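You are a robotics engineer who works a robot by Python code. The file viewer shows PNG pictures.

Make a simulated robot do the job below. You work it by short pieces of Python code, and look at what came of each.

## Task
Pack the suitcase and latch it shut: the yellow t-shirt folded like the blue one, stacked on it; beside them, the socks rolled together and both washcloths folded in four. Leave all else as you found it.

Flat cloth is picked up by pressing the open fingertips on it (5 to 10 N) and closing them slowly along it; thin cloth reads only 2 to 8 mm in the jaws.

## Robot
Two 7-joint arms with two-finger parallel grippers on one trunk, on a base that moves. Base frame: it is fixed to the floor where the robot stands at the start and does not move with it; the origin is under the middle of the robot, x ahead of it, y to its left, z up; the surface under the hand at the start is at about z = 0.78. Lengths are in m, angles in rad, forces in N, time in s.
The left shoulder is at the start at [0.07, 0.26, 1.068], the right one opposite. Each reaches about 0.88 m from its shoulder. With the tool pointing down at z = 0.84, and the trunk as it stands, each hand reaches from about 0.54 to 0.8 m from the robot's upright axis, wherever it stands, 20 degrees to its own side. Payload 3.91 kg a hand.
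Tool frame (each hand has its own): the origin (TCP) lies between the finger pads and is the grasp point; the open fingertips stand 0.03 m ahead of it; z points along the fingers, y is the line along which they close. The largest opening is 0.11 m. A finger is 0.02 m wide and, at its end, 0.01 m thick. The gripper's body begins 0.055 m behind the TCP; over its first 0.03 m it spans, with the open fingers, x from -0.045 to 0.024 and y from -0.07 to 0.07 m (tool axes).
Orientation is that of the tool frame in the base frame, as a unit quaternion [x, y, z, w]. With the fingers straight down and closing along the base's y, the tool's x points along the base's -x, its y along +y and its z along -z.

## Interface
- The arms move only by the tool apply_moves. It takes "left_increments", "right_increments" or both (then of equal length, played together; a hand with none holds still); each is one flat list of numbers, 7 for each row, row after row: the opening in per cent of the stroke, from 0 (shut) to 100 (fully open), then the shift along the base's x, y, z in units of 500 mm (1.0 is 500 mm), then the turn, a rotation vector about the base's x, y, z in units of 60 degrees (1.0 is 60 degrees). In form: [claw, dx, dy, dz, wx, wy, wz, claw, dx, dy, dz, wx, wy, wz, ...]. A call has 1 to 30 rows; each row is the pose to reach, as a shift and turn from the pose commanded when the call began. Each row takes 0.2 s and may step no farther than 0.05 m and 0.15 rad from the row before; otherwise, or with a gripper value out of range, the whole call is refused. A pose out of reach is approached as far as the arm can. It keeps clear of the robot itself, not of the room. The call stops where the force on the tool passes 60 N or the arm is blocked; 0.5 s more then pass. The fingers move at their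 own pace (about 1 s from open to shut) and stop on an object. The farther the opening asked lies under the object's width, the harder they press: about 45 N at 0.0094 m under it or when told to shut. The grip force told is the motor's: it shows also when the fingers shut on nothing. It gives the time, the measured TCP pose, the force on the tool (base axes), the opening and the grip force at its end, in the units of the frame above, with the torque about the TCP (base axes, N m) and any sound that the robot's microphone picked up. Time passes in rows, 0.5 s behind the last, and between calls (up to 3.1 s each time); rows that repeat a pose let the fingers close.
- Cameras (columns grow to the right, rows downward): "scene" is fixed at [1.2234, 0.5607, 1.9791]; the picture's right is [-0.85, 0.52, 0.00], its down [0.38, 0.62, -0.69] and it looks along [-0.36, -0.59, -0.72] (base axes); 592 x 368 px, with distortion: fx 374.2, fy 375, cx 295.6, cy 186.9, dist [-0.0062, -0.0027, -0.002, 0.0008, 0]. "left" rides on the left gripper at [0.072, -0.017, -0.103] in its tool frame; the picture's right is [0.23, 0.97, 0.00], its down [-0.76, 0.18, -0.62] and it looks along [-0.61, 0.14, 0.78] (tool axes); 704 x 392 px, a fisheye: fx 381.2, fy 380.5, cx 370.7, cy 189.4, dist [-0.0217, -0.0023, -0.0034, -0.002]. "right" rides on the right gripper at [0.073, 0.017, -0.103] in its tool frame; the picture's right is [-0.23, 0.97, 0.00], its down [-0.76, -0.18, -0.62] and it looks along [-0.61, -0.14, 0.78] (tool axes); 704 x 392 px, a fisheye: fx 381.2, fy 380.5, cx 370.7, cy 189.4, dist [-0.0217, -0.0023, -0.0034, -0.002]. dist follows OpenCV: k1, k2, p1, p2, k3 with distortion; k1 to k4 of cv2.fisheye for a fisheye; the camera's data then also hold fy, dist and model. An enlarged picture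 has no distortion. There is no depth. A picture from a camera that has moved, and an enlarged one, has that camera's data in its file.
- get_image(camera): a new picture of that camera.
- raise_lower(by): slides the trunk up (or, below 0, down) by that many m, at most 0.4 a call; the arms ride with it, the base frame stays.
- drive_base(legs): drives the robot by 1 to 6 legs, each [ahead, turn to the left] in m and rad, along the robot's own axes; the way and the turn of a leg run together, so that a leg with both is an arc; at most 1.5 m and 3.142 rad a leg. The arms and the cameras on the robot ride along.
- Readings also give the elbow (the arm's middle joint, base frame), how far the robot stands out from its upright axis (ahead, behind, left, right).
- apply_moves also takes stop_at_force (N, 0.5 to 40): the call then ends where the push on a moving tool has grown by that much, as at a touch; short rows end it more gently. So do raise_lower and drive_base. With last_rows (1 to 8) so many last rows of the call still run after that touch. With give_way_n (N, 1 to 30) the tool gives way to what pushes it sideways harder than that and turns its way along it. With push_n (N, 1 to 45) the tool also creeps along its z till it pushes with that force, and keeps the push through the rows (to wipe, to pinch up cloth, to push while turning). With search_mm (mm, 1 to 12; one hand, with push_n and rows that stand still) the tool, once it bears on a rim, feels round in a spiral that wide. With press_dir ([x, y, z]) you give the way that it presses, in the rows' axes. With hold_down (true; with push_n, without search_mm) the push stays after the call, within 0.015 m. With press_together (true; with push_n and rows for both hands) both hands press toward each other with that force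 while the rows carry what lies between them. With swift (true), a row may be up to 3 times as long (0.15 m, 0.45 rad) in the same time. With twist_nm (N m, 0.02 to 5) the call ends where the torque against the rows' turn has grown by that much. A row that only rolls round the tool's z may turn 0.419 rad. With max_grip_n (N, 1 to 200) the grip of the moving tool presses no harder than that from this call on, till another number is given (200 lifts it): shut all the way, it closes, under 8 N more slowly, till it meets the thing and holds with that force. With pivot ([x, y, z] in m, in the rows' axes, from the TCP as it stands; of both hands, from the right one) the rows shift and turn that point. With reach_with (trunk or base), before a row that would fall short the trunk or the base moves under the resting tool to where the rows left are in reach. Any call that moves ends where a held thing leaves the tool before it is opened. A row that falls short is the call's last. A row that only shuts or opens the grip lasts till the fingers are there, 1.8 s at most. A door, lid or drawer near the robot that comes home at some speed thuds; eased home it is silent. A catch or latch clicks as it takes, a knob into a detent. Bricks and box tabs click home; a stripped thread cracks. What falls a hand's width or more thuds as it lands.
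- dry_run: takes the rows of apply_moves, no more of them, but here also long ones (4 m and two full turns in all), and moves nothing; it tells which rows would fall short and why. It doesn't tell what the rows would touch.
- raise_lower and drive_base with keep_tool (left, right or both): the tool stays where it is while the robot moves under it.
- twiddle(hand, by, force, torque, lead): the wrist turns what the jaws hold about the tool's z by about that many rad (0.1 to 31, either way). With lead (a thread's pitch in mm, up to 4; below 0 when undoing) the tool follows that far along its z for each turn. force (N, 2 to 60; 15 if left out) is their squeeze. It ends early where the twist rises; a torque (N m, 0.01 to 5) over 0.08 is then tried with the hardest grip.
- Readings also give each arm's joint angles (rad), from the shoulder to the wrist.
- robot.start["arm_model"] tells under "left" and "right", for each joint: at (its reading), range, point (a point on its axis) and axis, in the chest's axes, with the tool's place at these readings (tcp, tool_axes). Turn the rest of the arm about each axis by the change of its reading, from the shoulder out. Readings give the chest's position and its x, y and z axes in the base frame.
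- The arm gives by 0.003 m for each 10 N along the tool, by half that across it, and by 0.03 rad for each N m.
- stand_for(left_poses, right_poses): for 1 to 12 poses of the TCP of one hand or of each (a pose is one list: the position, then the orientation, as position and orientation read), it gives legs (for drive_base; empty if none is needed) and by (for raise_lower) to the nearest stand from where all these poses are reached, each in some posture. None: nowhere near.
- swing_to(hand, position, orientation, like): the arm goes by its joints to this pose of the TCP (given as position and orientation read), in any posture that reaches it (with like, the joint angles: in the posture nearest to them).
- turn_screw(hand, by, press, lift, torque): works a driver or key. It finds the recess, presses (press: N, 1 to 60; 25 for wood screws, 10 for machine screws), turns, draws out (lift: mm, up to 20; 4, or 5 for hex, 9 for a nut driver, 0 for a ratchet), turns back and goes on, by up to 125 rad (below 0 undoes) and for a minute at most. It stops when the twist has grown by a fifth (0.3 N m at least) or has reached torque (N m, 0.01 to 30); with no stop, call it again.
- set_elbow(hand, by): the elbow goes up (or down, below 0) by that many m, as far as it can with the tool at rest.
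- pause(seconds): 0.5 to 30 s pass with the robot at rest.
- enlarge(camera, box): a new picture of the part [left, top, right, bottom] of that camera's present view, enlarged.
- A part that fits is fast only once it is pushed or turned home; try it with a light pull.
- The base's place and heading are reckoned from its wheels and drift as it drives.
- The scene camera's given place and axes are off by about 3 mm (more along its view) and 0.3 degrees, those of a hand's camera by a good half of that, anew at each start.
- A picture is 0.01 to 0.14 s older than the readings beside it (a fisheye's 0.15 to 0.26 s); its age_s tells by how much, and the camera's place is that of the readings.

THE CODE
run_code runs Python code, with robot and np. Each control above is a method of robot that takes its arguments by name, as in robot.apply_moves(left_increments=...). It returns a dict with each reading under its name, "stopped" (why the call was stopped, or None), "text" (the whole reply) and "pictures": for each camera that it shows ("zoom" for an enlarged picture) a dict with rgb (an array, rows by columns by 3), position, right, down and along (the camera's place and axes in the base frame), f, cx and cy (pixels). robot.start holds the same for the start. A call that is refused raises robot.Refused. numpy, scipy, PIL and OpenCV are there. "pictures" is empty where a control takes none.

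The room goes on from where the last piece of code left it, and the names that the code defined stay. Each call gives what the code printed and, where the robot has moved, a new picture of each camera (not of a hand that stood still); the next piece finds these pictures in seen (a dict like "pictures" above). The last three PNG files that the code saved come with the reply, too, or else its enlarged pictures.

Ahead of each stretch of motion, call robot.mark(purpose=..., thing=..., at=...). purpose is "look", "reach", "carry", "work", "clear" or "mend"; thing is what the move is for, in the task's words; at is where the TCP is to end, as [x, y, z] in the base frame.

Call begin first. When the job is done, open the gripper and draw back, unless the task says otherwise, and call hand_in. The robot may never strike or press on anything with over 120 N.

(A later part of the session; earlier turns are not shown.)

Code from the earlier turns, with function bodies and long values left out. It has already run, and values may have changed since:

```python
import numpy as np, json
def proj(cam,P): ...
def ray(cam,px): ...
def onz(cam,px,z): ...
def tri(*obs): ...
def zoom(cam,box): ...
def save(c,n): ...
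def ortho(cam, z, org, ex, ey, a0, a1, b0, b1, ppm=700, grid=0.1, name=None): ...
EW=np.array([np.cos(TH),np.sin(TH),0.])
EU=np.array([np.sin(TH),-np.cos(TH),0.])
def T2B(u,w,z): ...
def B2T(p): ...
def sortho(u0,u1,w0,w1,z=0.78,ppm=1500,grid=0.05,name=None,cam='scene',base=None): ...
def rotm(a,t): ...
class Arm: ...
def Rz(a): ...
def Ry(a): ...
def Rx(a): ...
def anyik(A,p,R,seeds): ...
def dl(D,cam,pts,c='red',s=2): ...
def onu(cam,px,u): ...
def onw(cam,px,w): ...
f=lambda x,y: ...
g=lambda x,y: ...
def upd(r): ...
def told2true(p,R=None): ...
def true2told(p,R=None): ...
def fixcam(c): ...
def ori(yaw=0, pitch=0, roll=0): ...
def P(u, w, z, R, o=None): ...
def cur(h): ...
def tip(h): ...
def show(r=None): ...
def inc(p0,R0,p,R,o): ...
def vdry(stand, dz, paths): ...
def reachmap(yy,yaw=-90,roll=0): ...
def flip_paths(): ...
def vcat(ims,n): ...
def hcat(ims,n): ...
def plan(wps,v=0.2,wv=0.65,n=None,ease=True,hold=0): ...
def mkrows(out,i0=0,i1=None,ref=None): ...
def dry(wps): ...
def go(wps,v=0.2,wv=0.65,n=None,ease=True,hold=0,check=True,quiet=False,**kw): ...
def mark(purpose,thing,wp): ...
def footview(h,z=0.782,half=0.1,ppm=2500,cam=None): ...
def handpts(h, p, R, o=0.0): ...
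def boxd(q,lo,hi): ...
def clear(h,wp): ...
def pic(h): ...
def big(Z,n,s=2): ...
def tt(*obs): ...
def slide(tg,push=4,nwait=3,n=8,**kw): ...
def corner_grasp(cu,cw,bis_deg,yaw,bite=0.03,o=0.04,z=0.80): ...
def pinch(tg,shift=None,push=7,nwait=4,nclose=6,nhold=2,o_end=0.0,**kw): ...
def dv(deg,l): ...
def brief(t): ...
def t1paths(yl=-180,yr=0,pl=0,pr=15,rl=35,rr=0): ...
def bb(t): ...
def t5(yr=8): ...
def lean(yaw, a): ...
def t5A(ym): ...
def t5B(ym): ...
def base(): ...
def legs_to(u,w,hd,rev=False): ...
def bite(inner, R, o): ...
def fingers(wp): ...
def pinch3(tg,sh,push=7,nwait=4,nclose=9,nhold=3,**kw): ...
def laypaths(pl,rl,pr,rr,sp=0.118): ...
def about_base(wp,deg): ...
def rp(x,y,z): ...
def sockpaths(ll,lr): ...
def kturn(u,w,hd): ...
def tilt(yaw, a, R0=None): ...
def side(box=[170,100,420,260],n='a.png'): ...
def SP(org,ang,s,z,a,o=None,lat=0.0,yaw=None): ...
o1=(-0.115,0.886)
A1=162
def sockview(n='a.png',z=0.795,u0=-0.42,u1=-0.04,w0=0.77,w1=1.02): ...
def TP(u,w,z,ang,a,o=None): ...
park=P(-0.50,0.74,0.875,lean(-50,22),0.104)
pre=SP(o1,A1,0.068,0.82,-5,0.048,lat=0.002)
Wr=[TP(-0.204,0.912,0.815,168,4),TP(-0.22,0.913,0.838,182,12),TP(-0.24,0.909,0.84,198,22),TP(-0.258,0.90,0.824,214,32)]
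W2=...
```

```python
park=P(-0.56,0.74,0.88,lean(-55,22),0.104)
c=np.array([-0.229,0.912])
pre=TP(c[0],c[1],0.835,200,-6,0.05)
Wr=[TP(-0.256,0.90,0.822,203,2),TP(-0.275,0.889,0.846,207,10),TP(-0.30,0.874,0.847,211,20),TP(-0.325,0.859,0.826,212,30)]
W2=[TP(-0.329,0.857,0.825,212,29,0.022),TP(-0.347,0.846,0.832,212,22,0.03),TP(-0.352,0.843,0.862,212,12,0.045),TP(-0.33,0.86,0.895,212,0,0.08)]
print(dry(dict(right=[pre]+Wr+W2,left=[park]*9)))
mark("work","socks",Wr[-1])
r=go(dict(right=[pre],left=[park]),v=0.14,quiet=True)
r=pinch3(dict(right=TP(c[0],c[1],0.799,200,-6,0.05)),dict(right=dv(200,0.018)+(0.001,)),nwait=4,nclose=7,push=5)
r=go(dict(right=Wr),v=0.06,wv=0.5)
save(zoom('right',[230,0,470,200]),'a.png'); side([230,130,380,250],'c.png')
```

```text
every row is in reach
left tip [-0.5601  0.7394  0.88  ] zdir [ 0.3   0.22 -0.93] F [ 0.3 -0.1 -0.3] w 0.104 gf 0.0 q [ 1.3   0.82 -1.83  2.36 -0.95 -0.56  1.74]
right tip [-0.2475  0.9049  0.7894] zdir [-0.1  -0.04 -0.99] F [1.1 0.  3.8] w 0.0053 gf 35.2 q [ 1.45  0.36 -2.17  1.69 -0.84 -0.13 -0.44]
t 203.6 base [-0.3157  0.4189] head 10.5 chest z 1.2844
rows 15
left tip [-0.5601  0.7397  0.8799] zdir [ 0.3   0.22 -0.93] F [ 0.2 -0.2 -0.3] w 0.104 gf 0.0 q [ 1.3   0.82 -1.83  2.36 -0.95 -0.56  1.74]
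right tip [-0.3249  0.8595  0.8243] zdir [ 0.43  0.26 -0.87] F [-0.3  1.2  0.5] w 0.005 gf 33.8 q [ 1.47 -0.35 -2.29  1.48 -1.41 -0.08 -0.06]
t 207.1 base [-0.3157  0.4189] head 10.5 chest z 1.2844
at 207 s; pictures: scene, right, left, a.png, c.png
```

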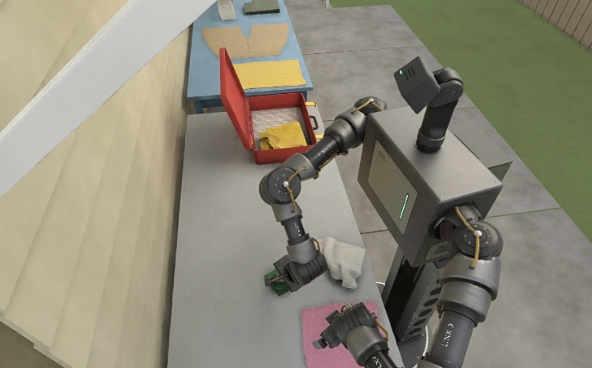

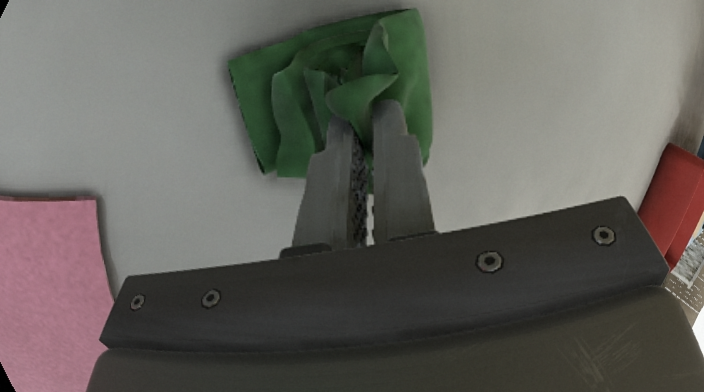

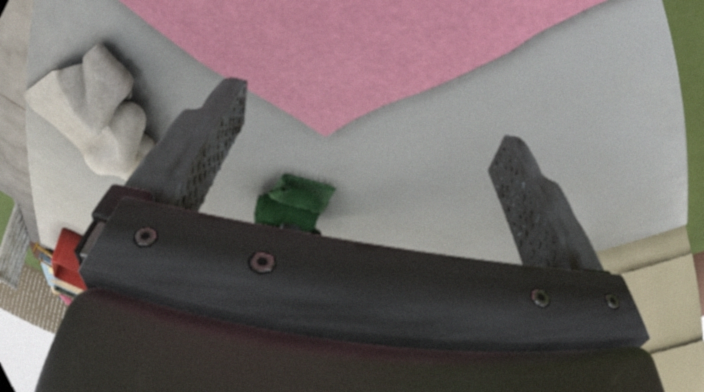

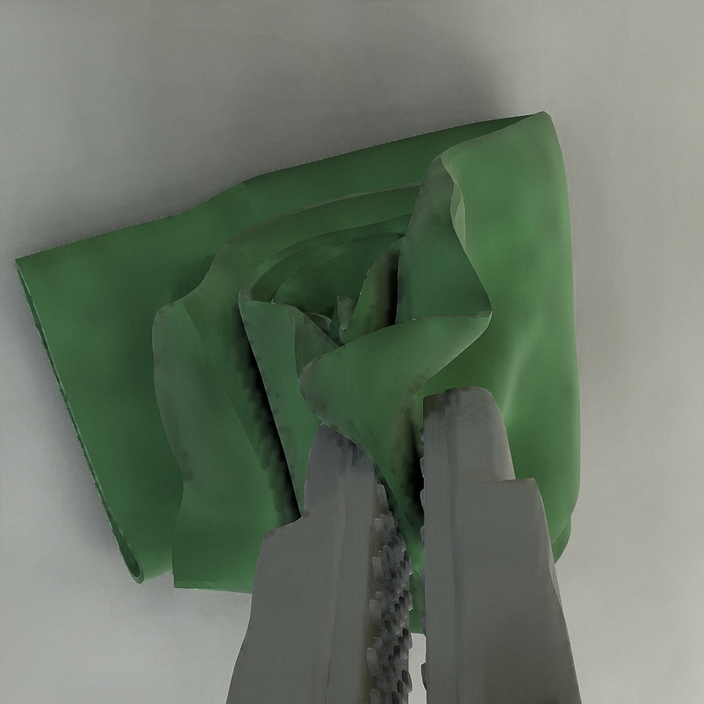

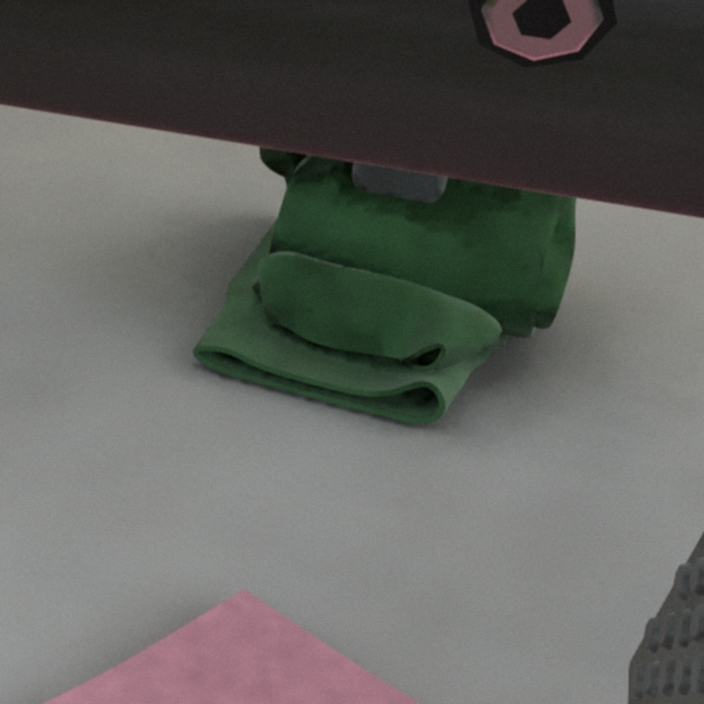

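```python
Wr=[TP(-0.343,0.848,0.825,212,24),TP(-0.36,0.838,0.816,212,18)]
W2=[TP(-0.364,0.836,0.816,212,17,0.02),TP(-0.376,0.829,0.822,212,12,0.028),TP(-0.38,0.827,0.855,212,6,0.04),TP(-0.345,0.85,0.895,212,0,0.085)]
print(dry(dict(right=Wr+W2)))
r=go(dict(right=Wr),v=0.05,wv=0.4)
save(zoom('right',[230,0,510,220]),'b.png')
r=go(dict(right=W2),v=0.06,wv=0.4)
side([230,130,380,250],'c.png'); sockview(z=0.805,u0=-0.46,u1=-0.2,w0=0.76,w1=0.98)
```

```text
every row is in reach
rows 6
left tip [-0.5604  0.7395  0.8798] zdir [ 0.3   0.22 -0.93] F [ 0.1 -0.2  0. ] w 0.104 gf 0.1 q [ 1.3   0.82 -1.83  2.36 -0.95 -0.56  1.74]
right tip [-0.3605  0.8371  0.8165] zdir [ 0.26  0.16 -0.95] F [-0.1  0.7  0.5] w 0.005 gf 34.2 q [ 1.48 -0.28 -2.21  1.55 -1.26 -0.1  -0.09]
t 208.7 base [-0.3157  0.4189] head 10.5 chest z 1.2858
rows 12
left tip [-0.5604  0.7396  0.8798] zdir [ 0.31  0.22 -0.93] F [ 0.1 -0.2 -0.1] w 0.104 gf 0.1 q [ 1.3   0.82 -1.83  2.36 -0.95 -0.56  1.74]
right tip [-0.3448  0.8509  0.8951] zdir [-0.    0.01 -1.  ] F [-0.1 -0.2 -0.1] w 0.0855 gf 0.2 q [ 1.63  0.07 -2.02  1.85 -1.13 -0.07 -0.19]
t 211.6 base [-0.3157  0.4189] head 10.5 chest z 1.2858
at 212 s; pictures: scene, right, b.png, c.png, a.png
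```

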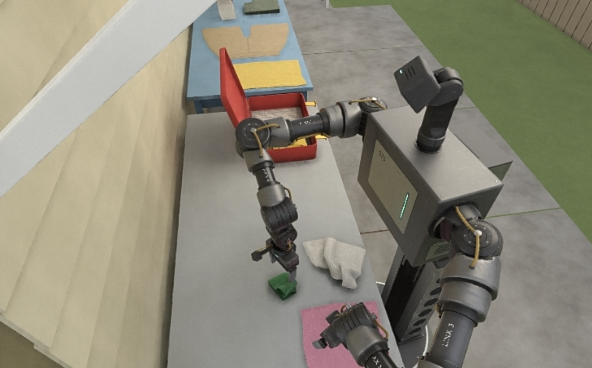

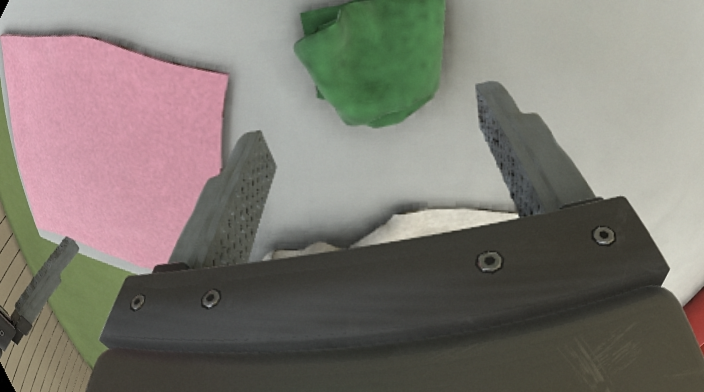

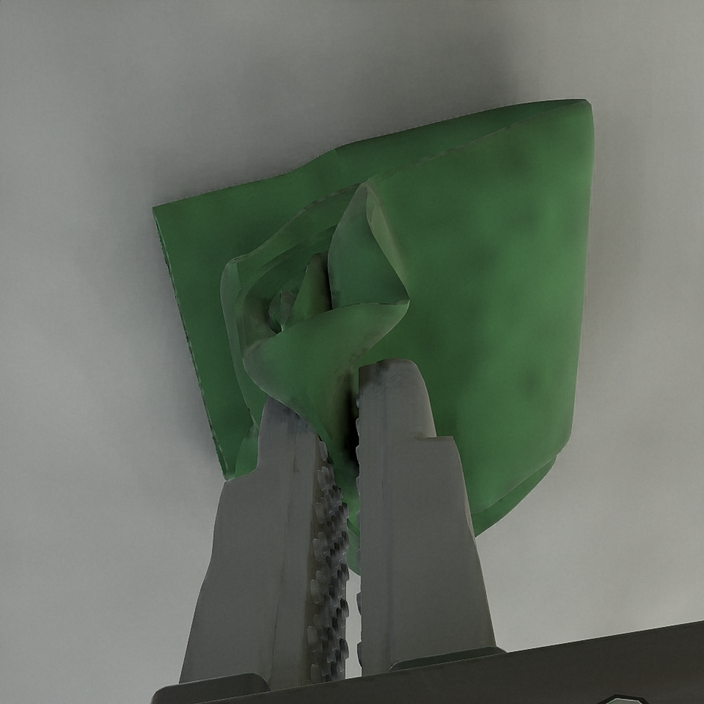

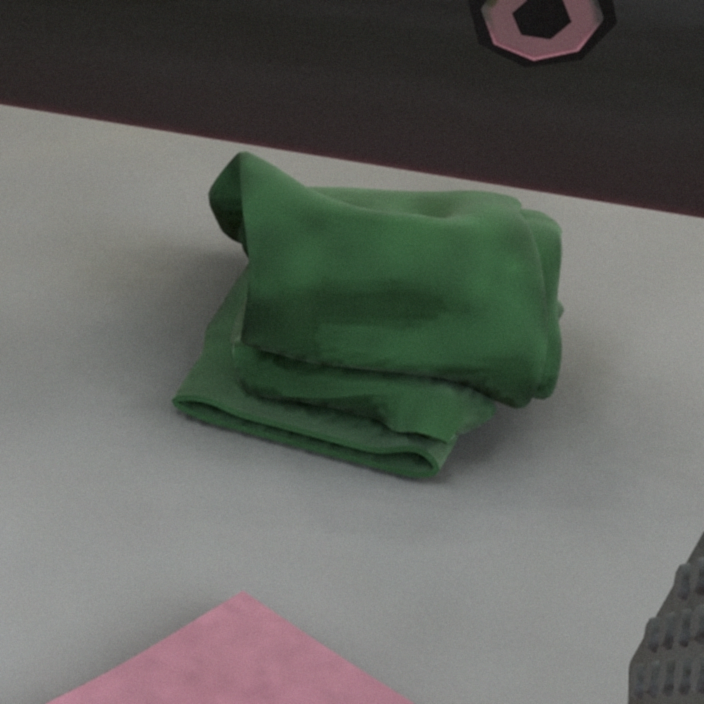

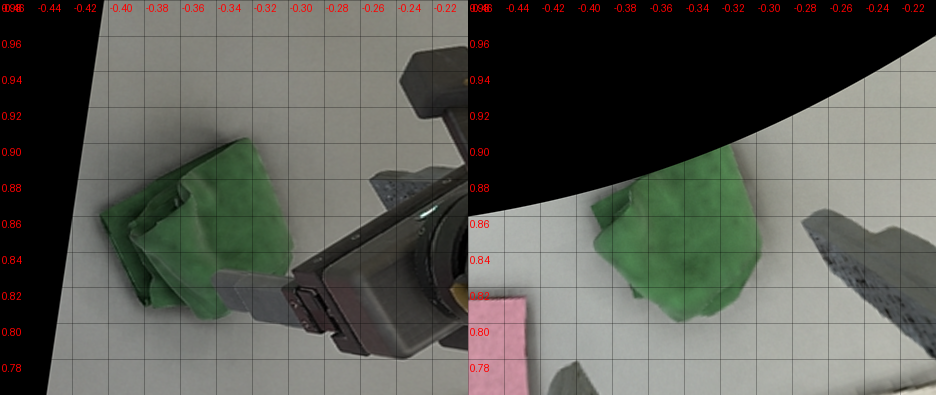

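```python
def pinkpaths():
    L=[P(-0.66,0.70,0.90,ori(-70)),P(-0.675,0.795,0.83,ori(-75)),P(-0.675,0.785,0.781,ori(-75)),P(-0.675,0.68,0.87,ori(-85,12)),P(-0.678,0.575,0.80,ori(-90,25)),P(-0.67,0.55,0.86,ori(-90,15))]
    R=[P(-0.42,0.72,0.90,ori(110)),P(-0.452,0.795,0.83,ori(75)),P(-0.452,0.785,0.781,ori(75)),P(-0.452,0.68,0.87,ori(85,12)),P(-0.455,0.575,0.80,ori(90,25)),P(-0.44,0.55,0.86,ori(90,15))]
    return dict(left=L,right=R)
for st in[(-0.565,0.18,0),(-0.5,0.18,6),(-0.45,0.18,10),(-0.5,0.21,6)]: print(st,bb(vdry(st,0.217,pinkpaths())['text']))
I1=ortho(pic('left'),0.783,[0,0],EU,EW,-0.76,-0.36,0.5,0.87,ppm=1500,grid=0.02); I2=ortho(pic('right'),0.783,[0,0],EU,EW,-0.76,-0.36,0.5,0.87,ppm=1500,grid=0.02)
hcat([I1,I2],'b.png')
```

```text
(-0.565, 0.18, 0) every row is in reach
(-0.5, 0.18, 6) every row is in reach
(-0.45, 0.18, 10) every row is in reach
(-0.5, 0.21, 6) every row is in reach
at 212 s; pictures: scene, b.png
```

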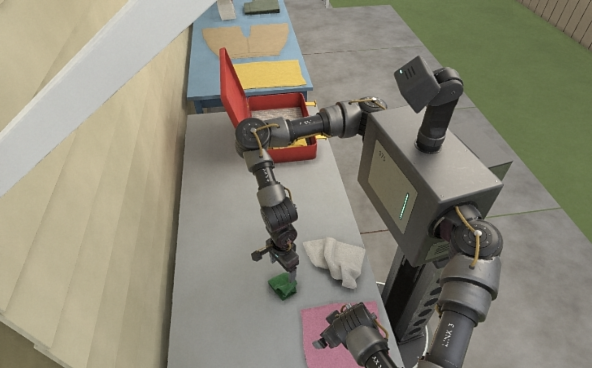

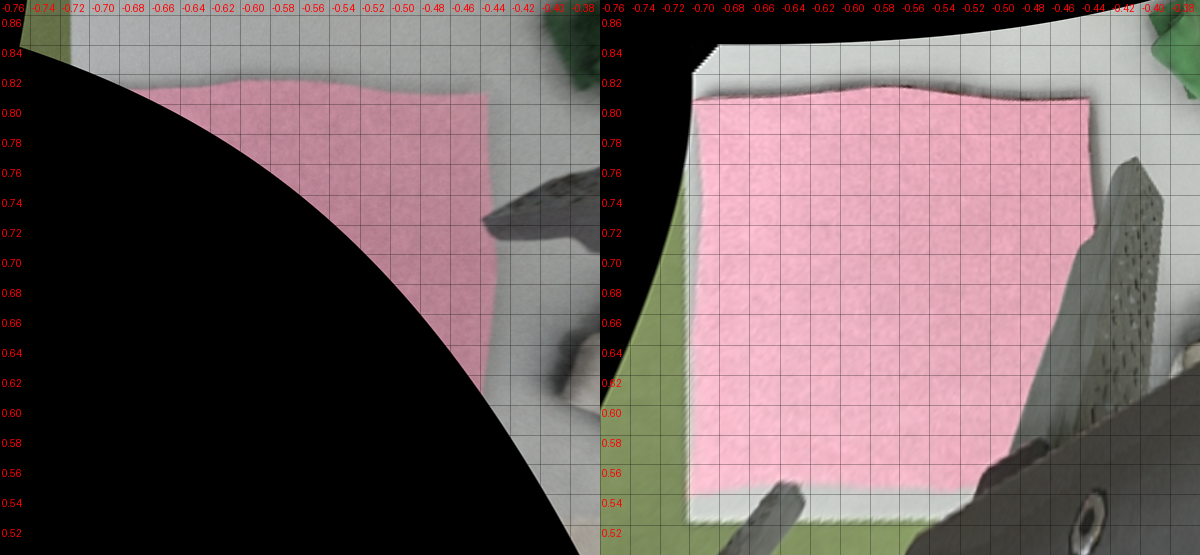

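```python
gL=P(-0.678,0.795,0.82,ori(-80),0.042); gR=P(-0.452,0.795,0.82,ori(80),0.042)
mark("reach","pink washcloth",gL)
lg=legs_to(-0.47,0.19,9,rev=True); print(lg)
r=upd(robot.drive_base(legs=lg)); show(r)
r=go(dict(left=[P(-0.69,0.72,0.88,ori(-75),0.06),gL],right=[P(-0.46,0.75,0.88,ori(115),0.05),gR]),v=0.2,wv=0.68)
hcat([footview('left',z=0.783),footview('right',z=0.783)],'b.png')
```

```text
[[0.0, -0.7769207472006652], [-0.27608019355003943, 0.0], [0.0, 0.7502113287914729]]
left tip [-0.7035  0.5203  0.8796] zdir [ 0.31  0.21 -0.93] F [ 0.1 -0.3  0. ] w 0.104 gf 0.1 q [ 1.29  0.82 -1.82  2.36 -0.95 -0.56  1.74]
right tip [-0.4842  0.6224  0.8947] zdir [ 0.    0.01 -1.  ] F [-0.   0.1 -0.1] w 0.0855 gf 0.1 q [ 1.63  0.07 -2.02  1.86 -1.13 -0.08 -0.18]
t 217.7 base [-0.4724  0.1856] head 8.4 chest z 1.2858
rows 19
left tip [-0.6786  0.7951  0.8204] zdir [-0. -0. -1.] F [ 0.1 -0.1  0. ] w 0.0419 gf 0.0 q [ 1.4  -0.02 -2.04  0.73 -1.12  0.22  0.87]
right tip [-0.4519  0.7944  0.82  ] zdir [ 0.  0. -1.] F [-0.1 -0.   0. ] w 0.0436 gf 0.1 q [ 1.38  0.07 -1.89  0.97 -1.19  0.02  1.25]
t 222.7 base [-0.4724  0.1856] head 8.4 chest z 1.2857
at 223 s; pictures: scene, right, left, b.png
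```

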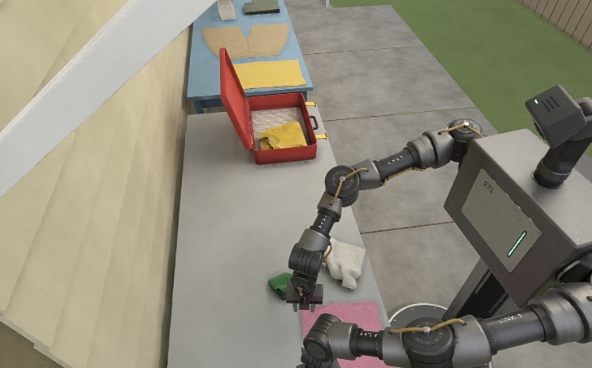

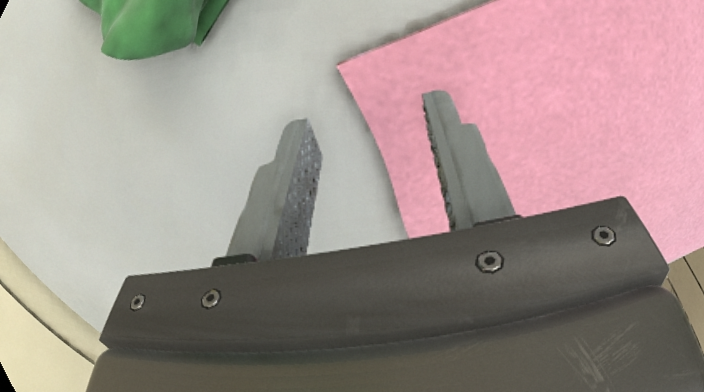

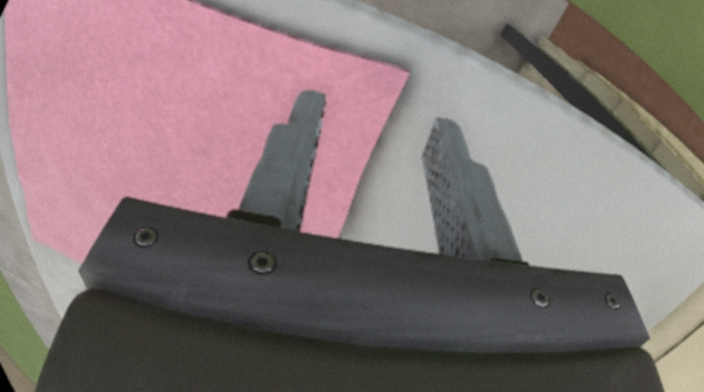

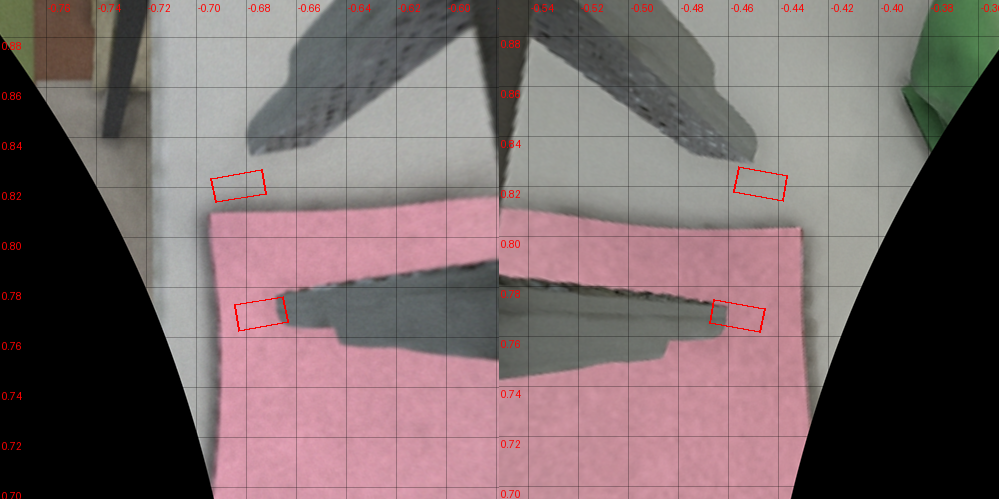

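```python
gL=P(-0.681,0.802,0.788,ori(-82),0.042); gR=P(-0.445,0.795,0.788,ori(82),0.042)
r=go(dict(left=[P(-0.68,0.80,0.80,ori(-81),0.042)],right=[P(-0.447,0.795,0.80,ori(81),0.042)]),n=2,ease=False,quiet=True)
r=pinch3(dict(left=gL,right=gR),dict(left=dv(278,0.018)+(0,),right=dv(262,0.018)+(0,)),nwait=3,nclose=8)
```

```text
left tip [-0.6781  0.7848  0.7833] zdir [ 0.    0.01 -1.  ] F [0.2 1.4 6.7] w 0.0073 gf 5.6 q [ 1.33 -0.02 -2.05  0.71 -1.07  0.18  0.83]
right tip [-0.4481  0.7776  0.7832] zdir [-0.01  0.   -1.  ] F [0.1 1.8 6.9] w 0.0053 gf 5.8 q [ 1.31  0.09 -1.89  0.99 -1.13 -0.04  1.22]
t 227.1 base [-0.4724  0.1857] head 8.4 chest z 1.2857
at 227 s; pictures: scene, right, left
```

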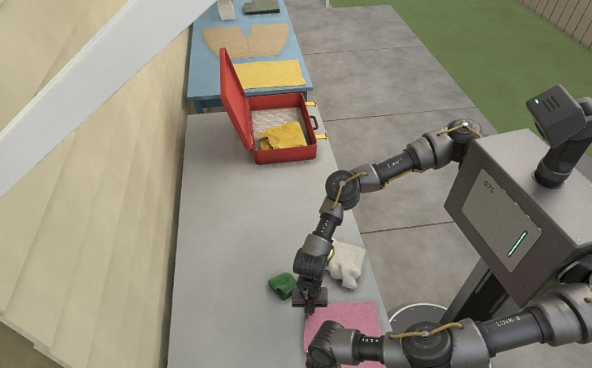

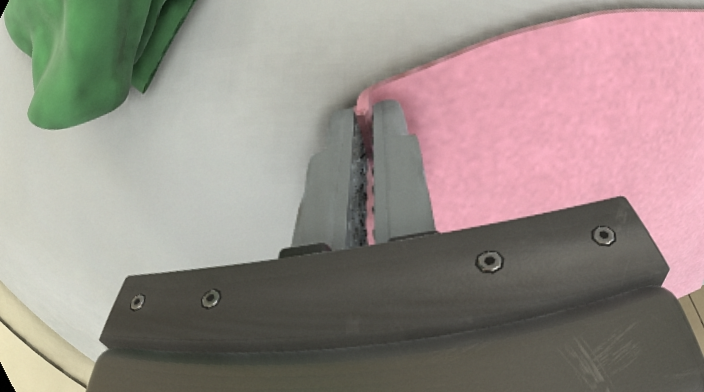

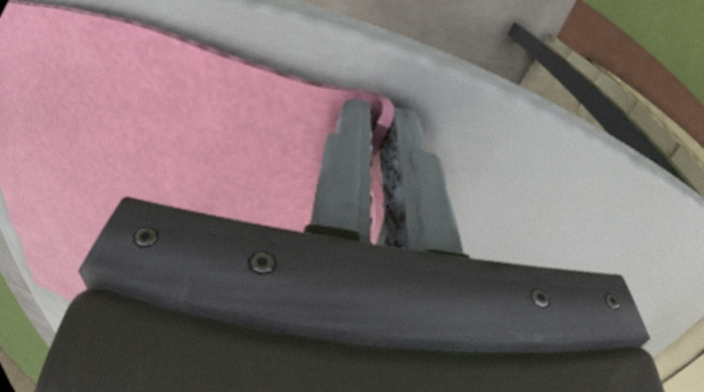

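```python
seq=[(0.0,0.795,0),(0.08,0.83,3),(0.27,0.86,8),(0.5,0.868,14),(0.75,0.855,22),(0.93,0.822,28),(1.0,0.799,30)]
W=dict(left=[P(-0.678-0.004*s,0.785+(0.574-0.785)*s,z,ori(-82-12*s,p)) for s,z,p in seq],right=[P(-0.448-0.003*s,0.778+(0.570-0.778)*s,z,ori(82+12*s,p)) for s,z,p in seq])
mark("work","pink washcloth",W['left'][-1])
r=go(W,v=0.085,wv=0.5)
I1=ortho(pic('left'),0.785,[0,0],EU,EW,-0.74,-0.40,0.5,0.74,ppm=1900,grid=0.02); I2=ortho(pic('right'),0.785,[0,0],EU,EW,-0.74,-0.40,0.5,0.74,ppm=1900,grid=0.02)
hcat([I1,I2],'b.png')
```

```text
rows 20
left tip [-0.6824  0.5731  0.7957] zdir [-0.    0.5  -0.87] F [ 0.2 -0.   0.1] w 0.0023 gf 41.0 q [ 1.23  0.35 -2.12  2.11 -1.13 -1.13  1.5 ]
right tip [-0.4505  0.5694  0.7958] zdir [ 0.    0.5  -0.87] F [-0.7  1.3  0.3] w 0.0053 gf 4.3 q [ 1.36 -0.31 -2.44  2.   -1.43 -0.79  2.63]
t 231.6 base [-0.4724  0.1856] head 8.4 chest z 1.2857
at 232 s; pictures: scene, right, left, b.png
```

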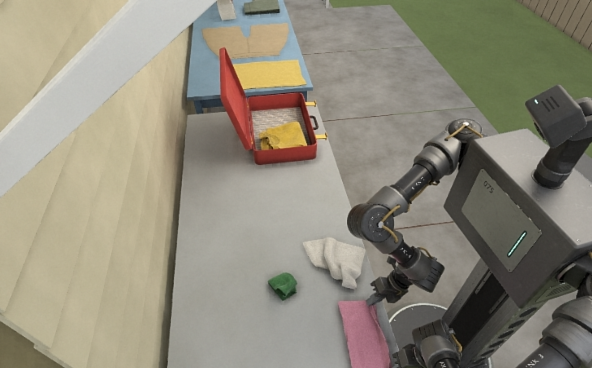

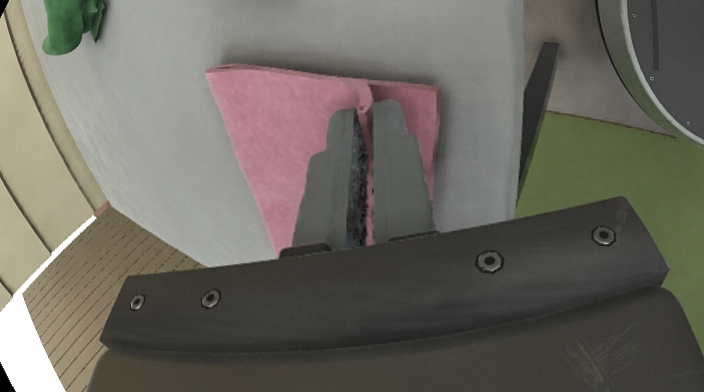

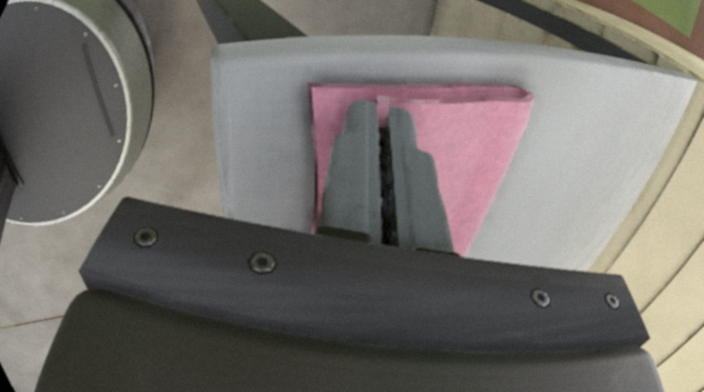

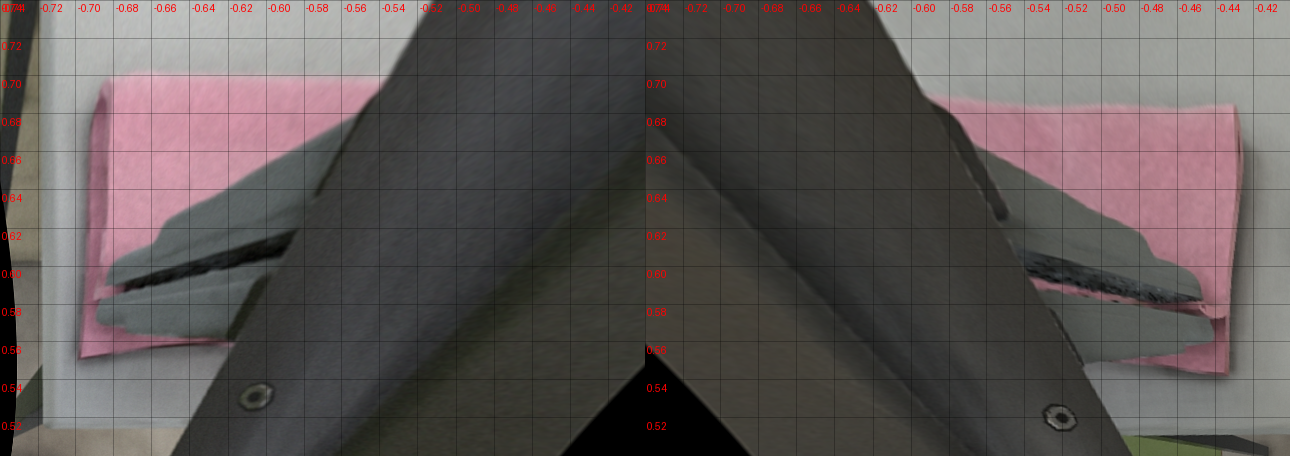

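```python
Wl=[P(-0.683,0.569,0.797,ori(-94,28),0.016),P(-0.683,0.545,0.796,ori(-92,18),0.022),P(-0.678,0.545,0.83,ori(-88,10),0.03),P(-0.62,0.59,0.89,ori(-100,0),0.045)]
Wr=[P(-0.450,0.565,0.797,ori(94,28),0.016),P(-0.447,0.538,0.796,ori(94,16),0.022),P(-0.44,0.54,0.835,ori(98,8),0.03),P(-0.33,0.62,0.90,ori(120,0),0.06)]
mark("clear","pink washcloth",Wl[-1])
r=go(dict(left=Wl,right=Wr),v=0.1,wv=0.55)
ims=[ortho(c,0.787,[0,0],EU,EW,-0.74,-0.40,0.5,0.74,ppm=1900,grid=0.02) for c in(pic('left'),pic('right'))]
hcat(ims,'b.png'); Z=sortho(-0.74,-0.40,0.5,0.74,z=0.787,ppm=1900,grid=0.02,name='a.png')
```

```text
rows 15
left tip [-0.6202  0.5898  0.8899] zdir [-0.  0. -1.] F [ 0.  -0.1  0.1] w 0.0446 gf 0.0 q [ 1.54  0.2  -1.93  1.95 -1.24 -0.16  1.41]
right tip [-0.3301  0.6196  0.8991] zdir [-0.  0. -1.] F [-0.1 -0.  -0.2] w 0.0604 gf 0.0 q [ 1.72  0.44 -2.2   2.15 -1.02 -0.19  1.24]
t 235.2 base [-0.4724  0.1856] head 8.4 chest z 1.2873
at 235 s; pictures: scene, right, left, b.png, a.png
```

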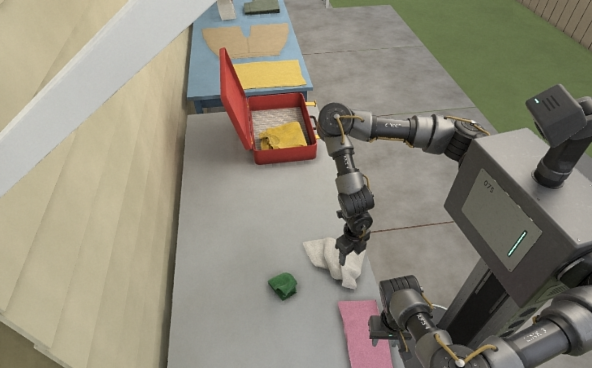

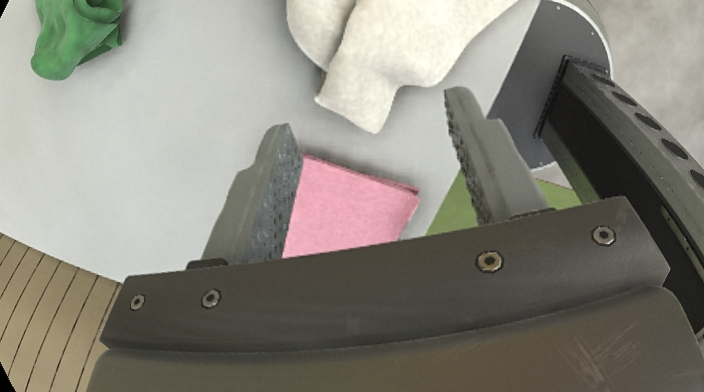

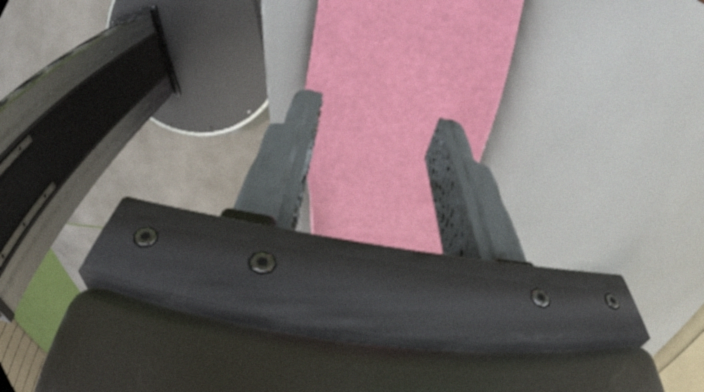

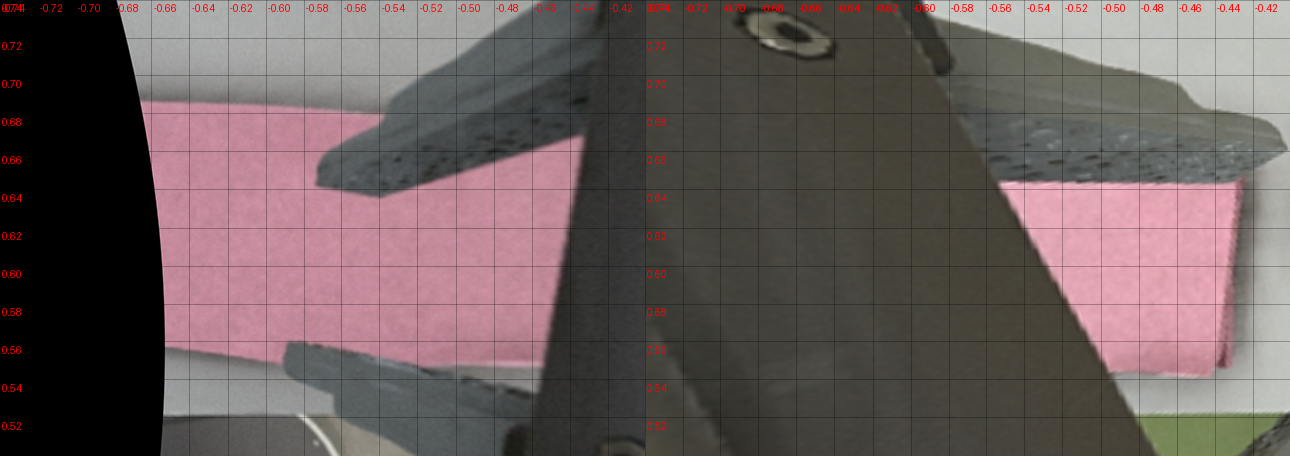

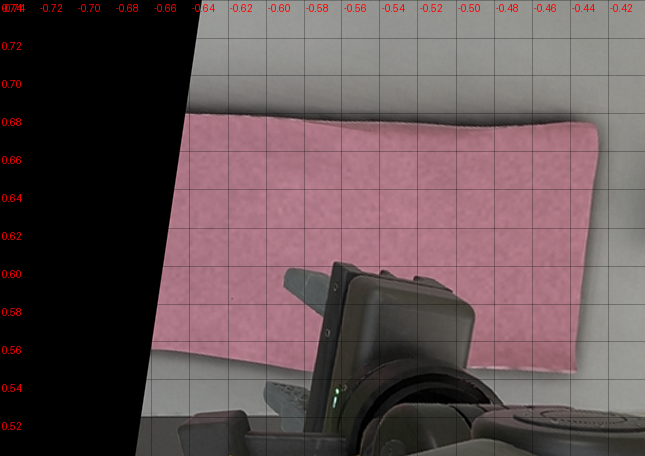

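```python
gL=P(-0.443,0.612,0.805,tilt(176,-2,ori(-184)),0.044)
mark("reach","pink washcloth",gL)
r=go(dict(left=[P(-0.50,0.608,0.865,ori(-160),0.044),gL],right=[P(-0.27,0.66,0.92,ori(120),0.07),P(-0.25,0.67,0.92,ori(120),0.07)]),v=0.18,wv=0.68)
footview('left',z=0.786).save('b.png')
```

```text
rows 13
left tip [-0.4428  0.6128  0.8054] zdir [-0.04  0.01 -1.  ] F [-0.3 -0.   0.2] w 0.0446 gf 0.1 q [ 1.37 -0.33 -2.04  1.27 -1.18 -0.08 -0.15]
right tip [-0.25    0.6701  0.9203] zdir [ 0.  0. -1.] F [-0.1 -0.1 -0.1] w 0.0703 gf 0.1 q [ 1.75  0.7  -2.15  2.06 -1.1  -0.08  0.92]
t 238.4 base [-0.4724  0.1856] head 8.4 chest z 1.286
at 238 s; pictures: scene, right, left, b.png
```

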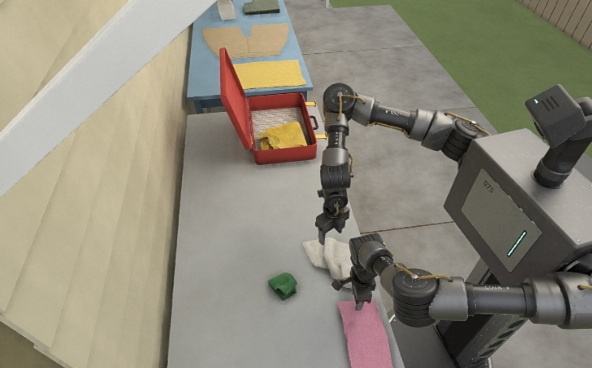

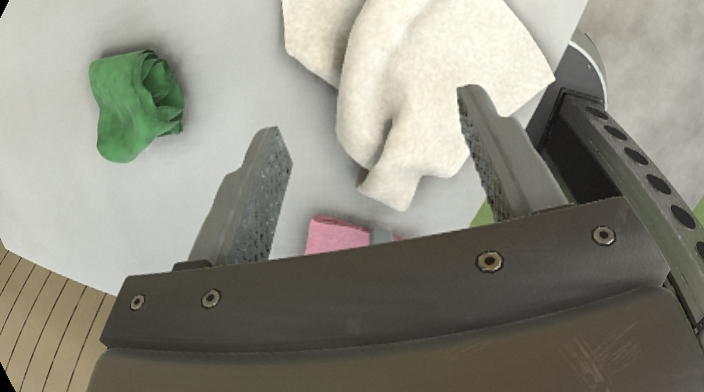

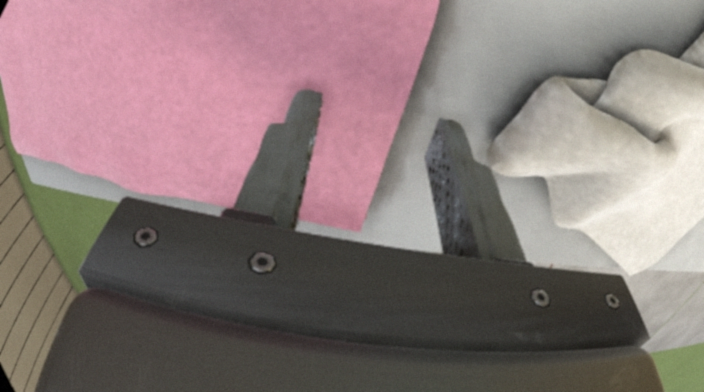

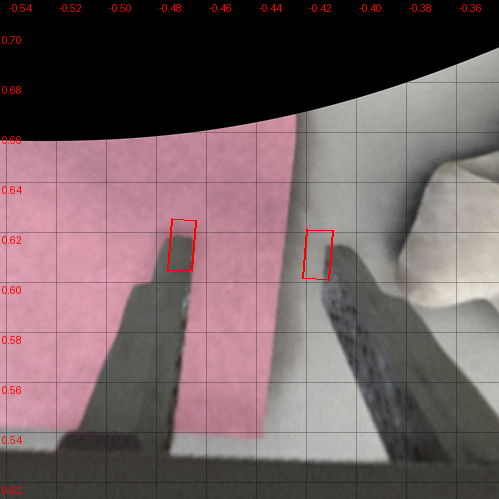

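```python
r=pinch3(dict(left=P(-0.441,0.612,0.79,tilt(176,-3,ori(-184)),0.044)),dict(left=dv(176,0.018)+(0,)),nwait=4,nclose=8,nhold=4)
seq=[(0.0,0.797,0),(0.08,0.83,4),(0.27,0.86,10),(0.5,0.868,17),(0.75,0.856,25),(0.93,0.826,32),(1.0,0.804,35)]
W=dict(left=[P(-0.461+(-0.664+0.461)*s,0.613+0.006*s,z,tilt(177,p,ori(-183))) for s,z,p in seq])
mark("work","pink washcloth",W['left'][-1])
r=go(W,v=0.085,wv=0.5)
ortho(pic('left'),0.787,[0,0],EU,EW,-0.74,-0.50,0.5,0.74,ppm=2400,grid=0.02,name='b.png')
```

```text
left tip [-0.4582  0.6128  0.7856] zdir [-0.05 -0.   -1.  ] F [ 1.  -0.5  6.2] w 0.0086 gf 44.5 q [ 1.33 -0.31 -2.07  1.25 -1.16 -0.09 -0.18]
right tip [-0.25    0.6697  0.9206] zdir [-0.  0. -1.] F [-0.1 -0.  -0.2] w 0.0703 gf 0.1 q [ 1.75  0.7  -2.15  2.06 -1.1  -0.08  0.92]
t 242.3 base [-0.4724  0.1856] head 8.4 chest z 1.2859
rows 19
left tip [-0.6656  0.6196  0.8019] zdir [ 0.57 -0.03 -0.82] F [ 0.  -0.1  0.1] w 0.0086 gf 44.3 q [ 1.23  0.64 -1.9   1.64 -0.63  0.14 -0.83]
right tip [-0.25    0.6703  0.9203] zdir [ 0.  0. -1.] F [-0.1  0.1 -0.2] w 0.0703 gf 0.0 q [ 1.75  0.7  -2.15  2.06 -1.1  -0.08  0.92]
t 246.4 base [-0.4724  0.1856] head 8.4 chest z 1.2859
at 247 s; pictures: scene, left, b.png
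```

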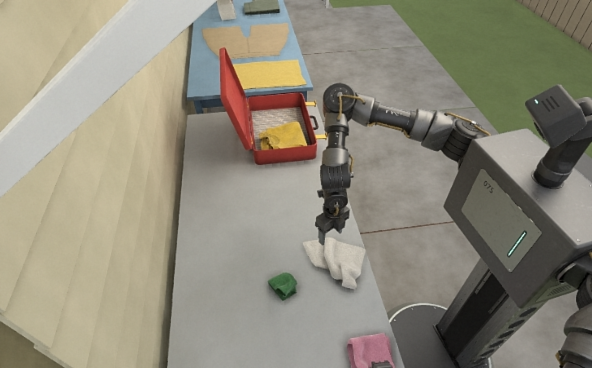

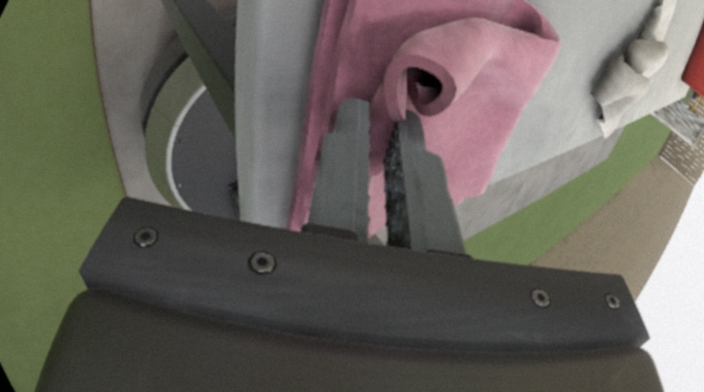

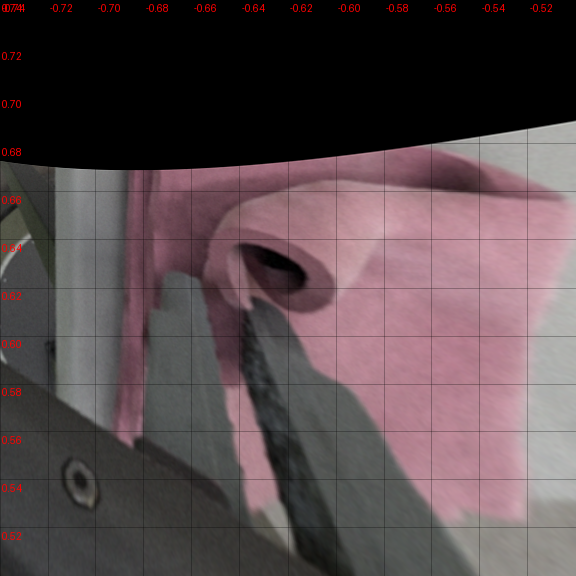

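```python
def LP(u,w,z,ang,a,o=None): return P(u,w,z,tilt(ang,a,ori(ang-360)),o)
Wl=[LP(-0.668,0.62,0.803,177,34,0.02),LP(-0.695,0.621,0.803,177,26,0.026),LP(-0.703,0.621,0.83,177,15,0.035),LP(-0.63,0.60,0.89,177,0,0.045)]
mark("clear","pink washcloth",Wl[-1])
r=go(dict(left=Wl),v=0.08,wv=0.5)
ortho(pic('left'),0.79,[0,0],EU,EW,-0.74,-0.50,0.5,0.74,ppm=2400,grid=0.02,name='b.png')
big(zoom('scene',[335,325,405,368]),'a.png')
```

```text
rows 13
left tip [-0.6292  0.5992  0.8902] zdir [-0.  0. -1.] F [ 0.2 -0.   0.1] w 0.0446 gf 0.1 q [ 1.56  0.22 -1.95  1.93 -1.22 -0.14 -0.08]
right tip [-0.2498  0.6703  0.9202] zdir [-0.  0. -1.] F [-0.   0.1 -0.1] w 0.0703 gf 0.0 q [ 1.75  0.7  -2.15  2.06 -1.1  -0.08  0.92]
t 249.8 base [-0.4724  0.1856] head 8.4 chest z 1.2858
at 250 s; pictures: scene, left, b.png, a.png
```

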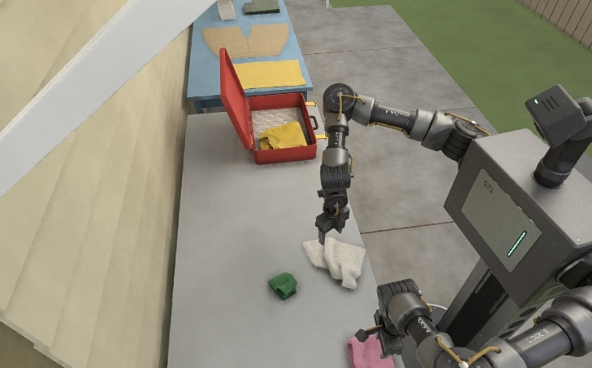

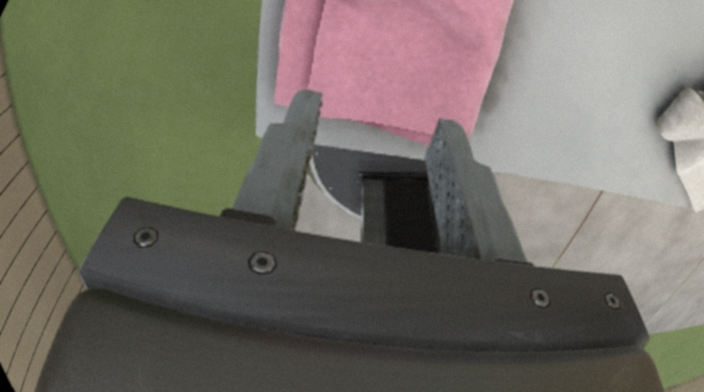

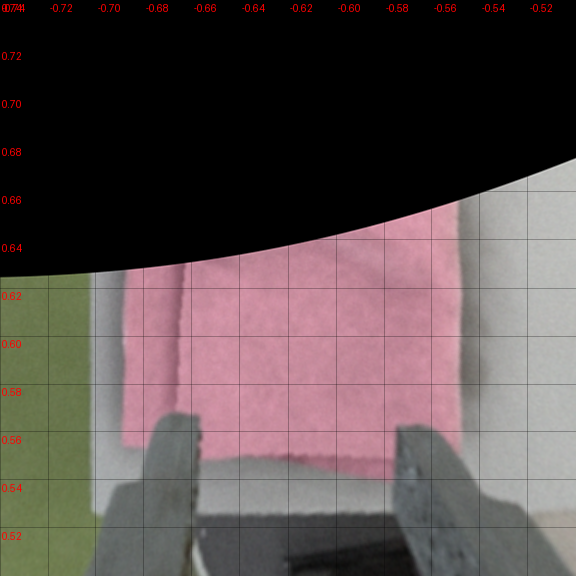

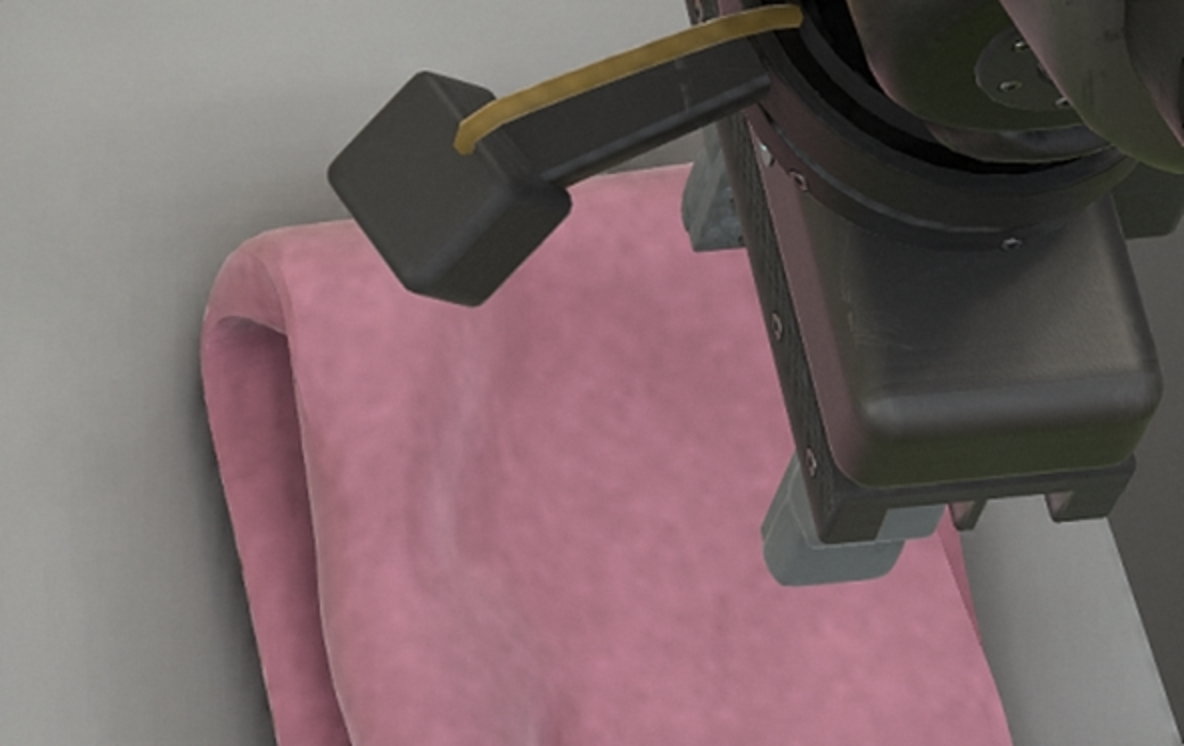

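```python
Za=zoom('scene',[335,325,405,368])
print(B2T(onz(Za,g(203,370),0.787)),B2T(onz(Za,g(268,740),0.786)))
for w in(0.675,0.68,0.685): print(w,onw(Za,g(288,320),w),onw(Za,g(310,520),w),onw(Za,g(352,740),w))
Zl=fixcam(zoom('left',[260,0,530,170])); save(Zl,'a.png')
save(zoom('right',[280,170,430,270]),'b.png')
```

```text
[-0.5773  0.6783  0.787 ] [-0.6421  0.6822  0.786 ]
0.675 [-0.5964  0.675   0.8586] [-0.6223  0.675   0.8351] [-0.6558  0.675   0.8249]
0.68 [-0.6052  0.68    0.8832] [-0.6305  0.68    0.8603] [-0.6633  0.68    0.8503]
0.685 [-0.614   0.685   0.9078] [-0.6388  0.685   0.8854] [-0.6708  0.685   0.8756]
at 250 s; pictures: a.png, b.png
```

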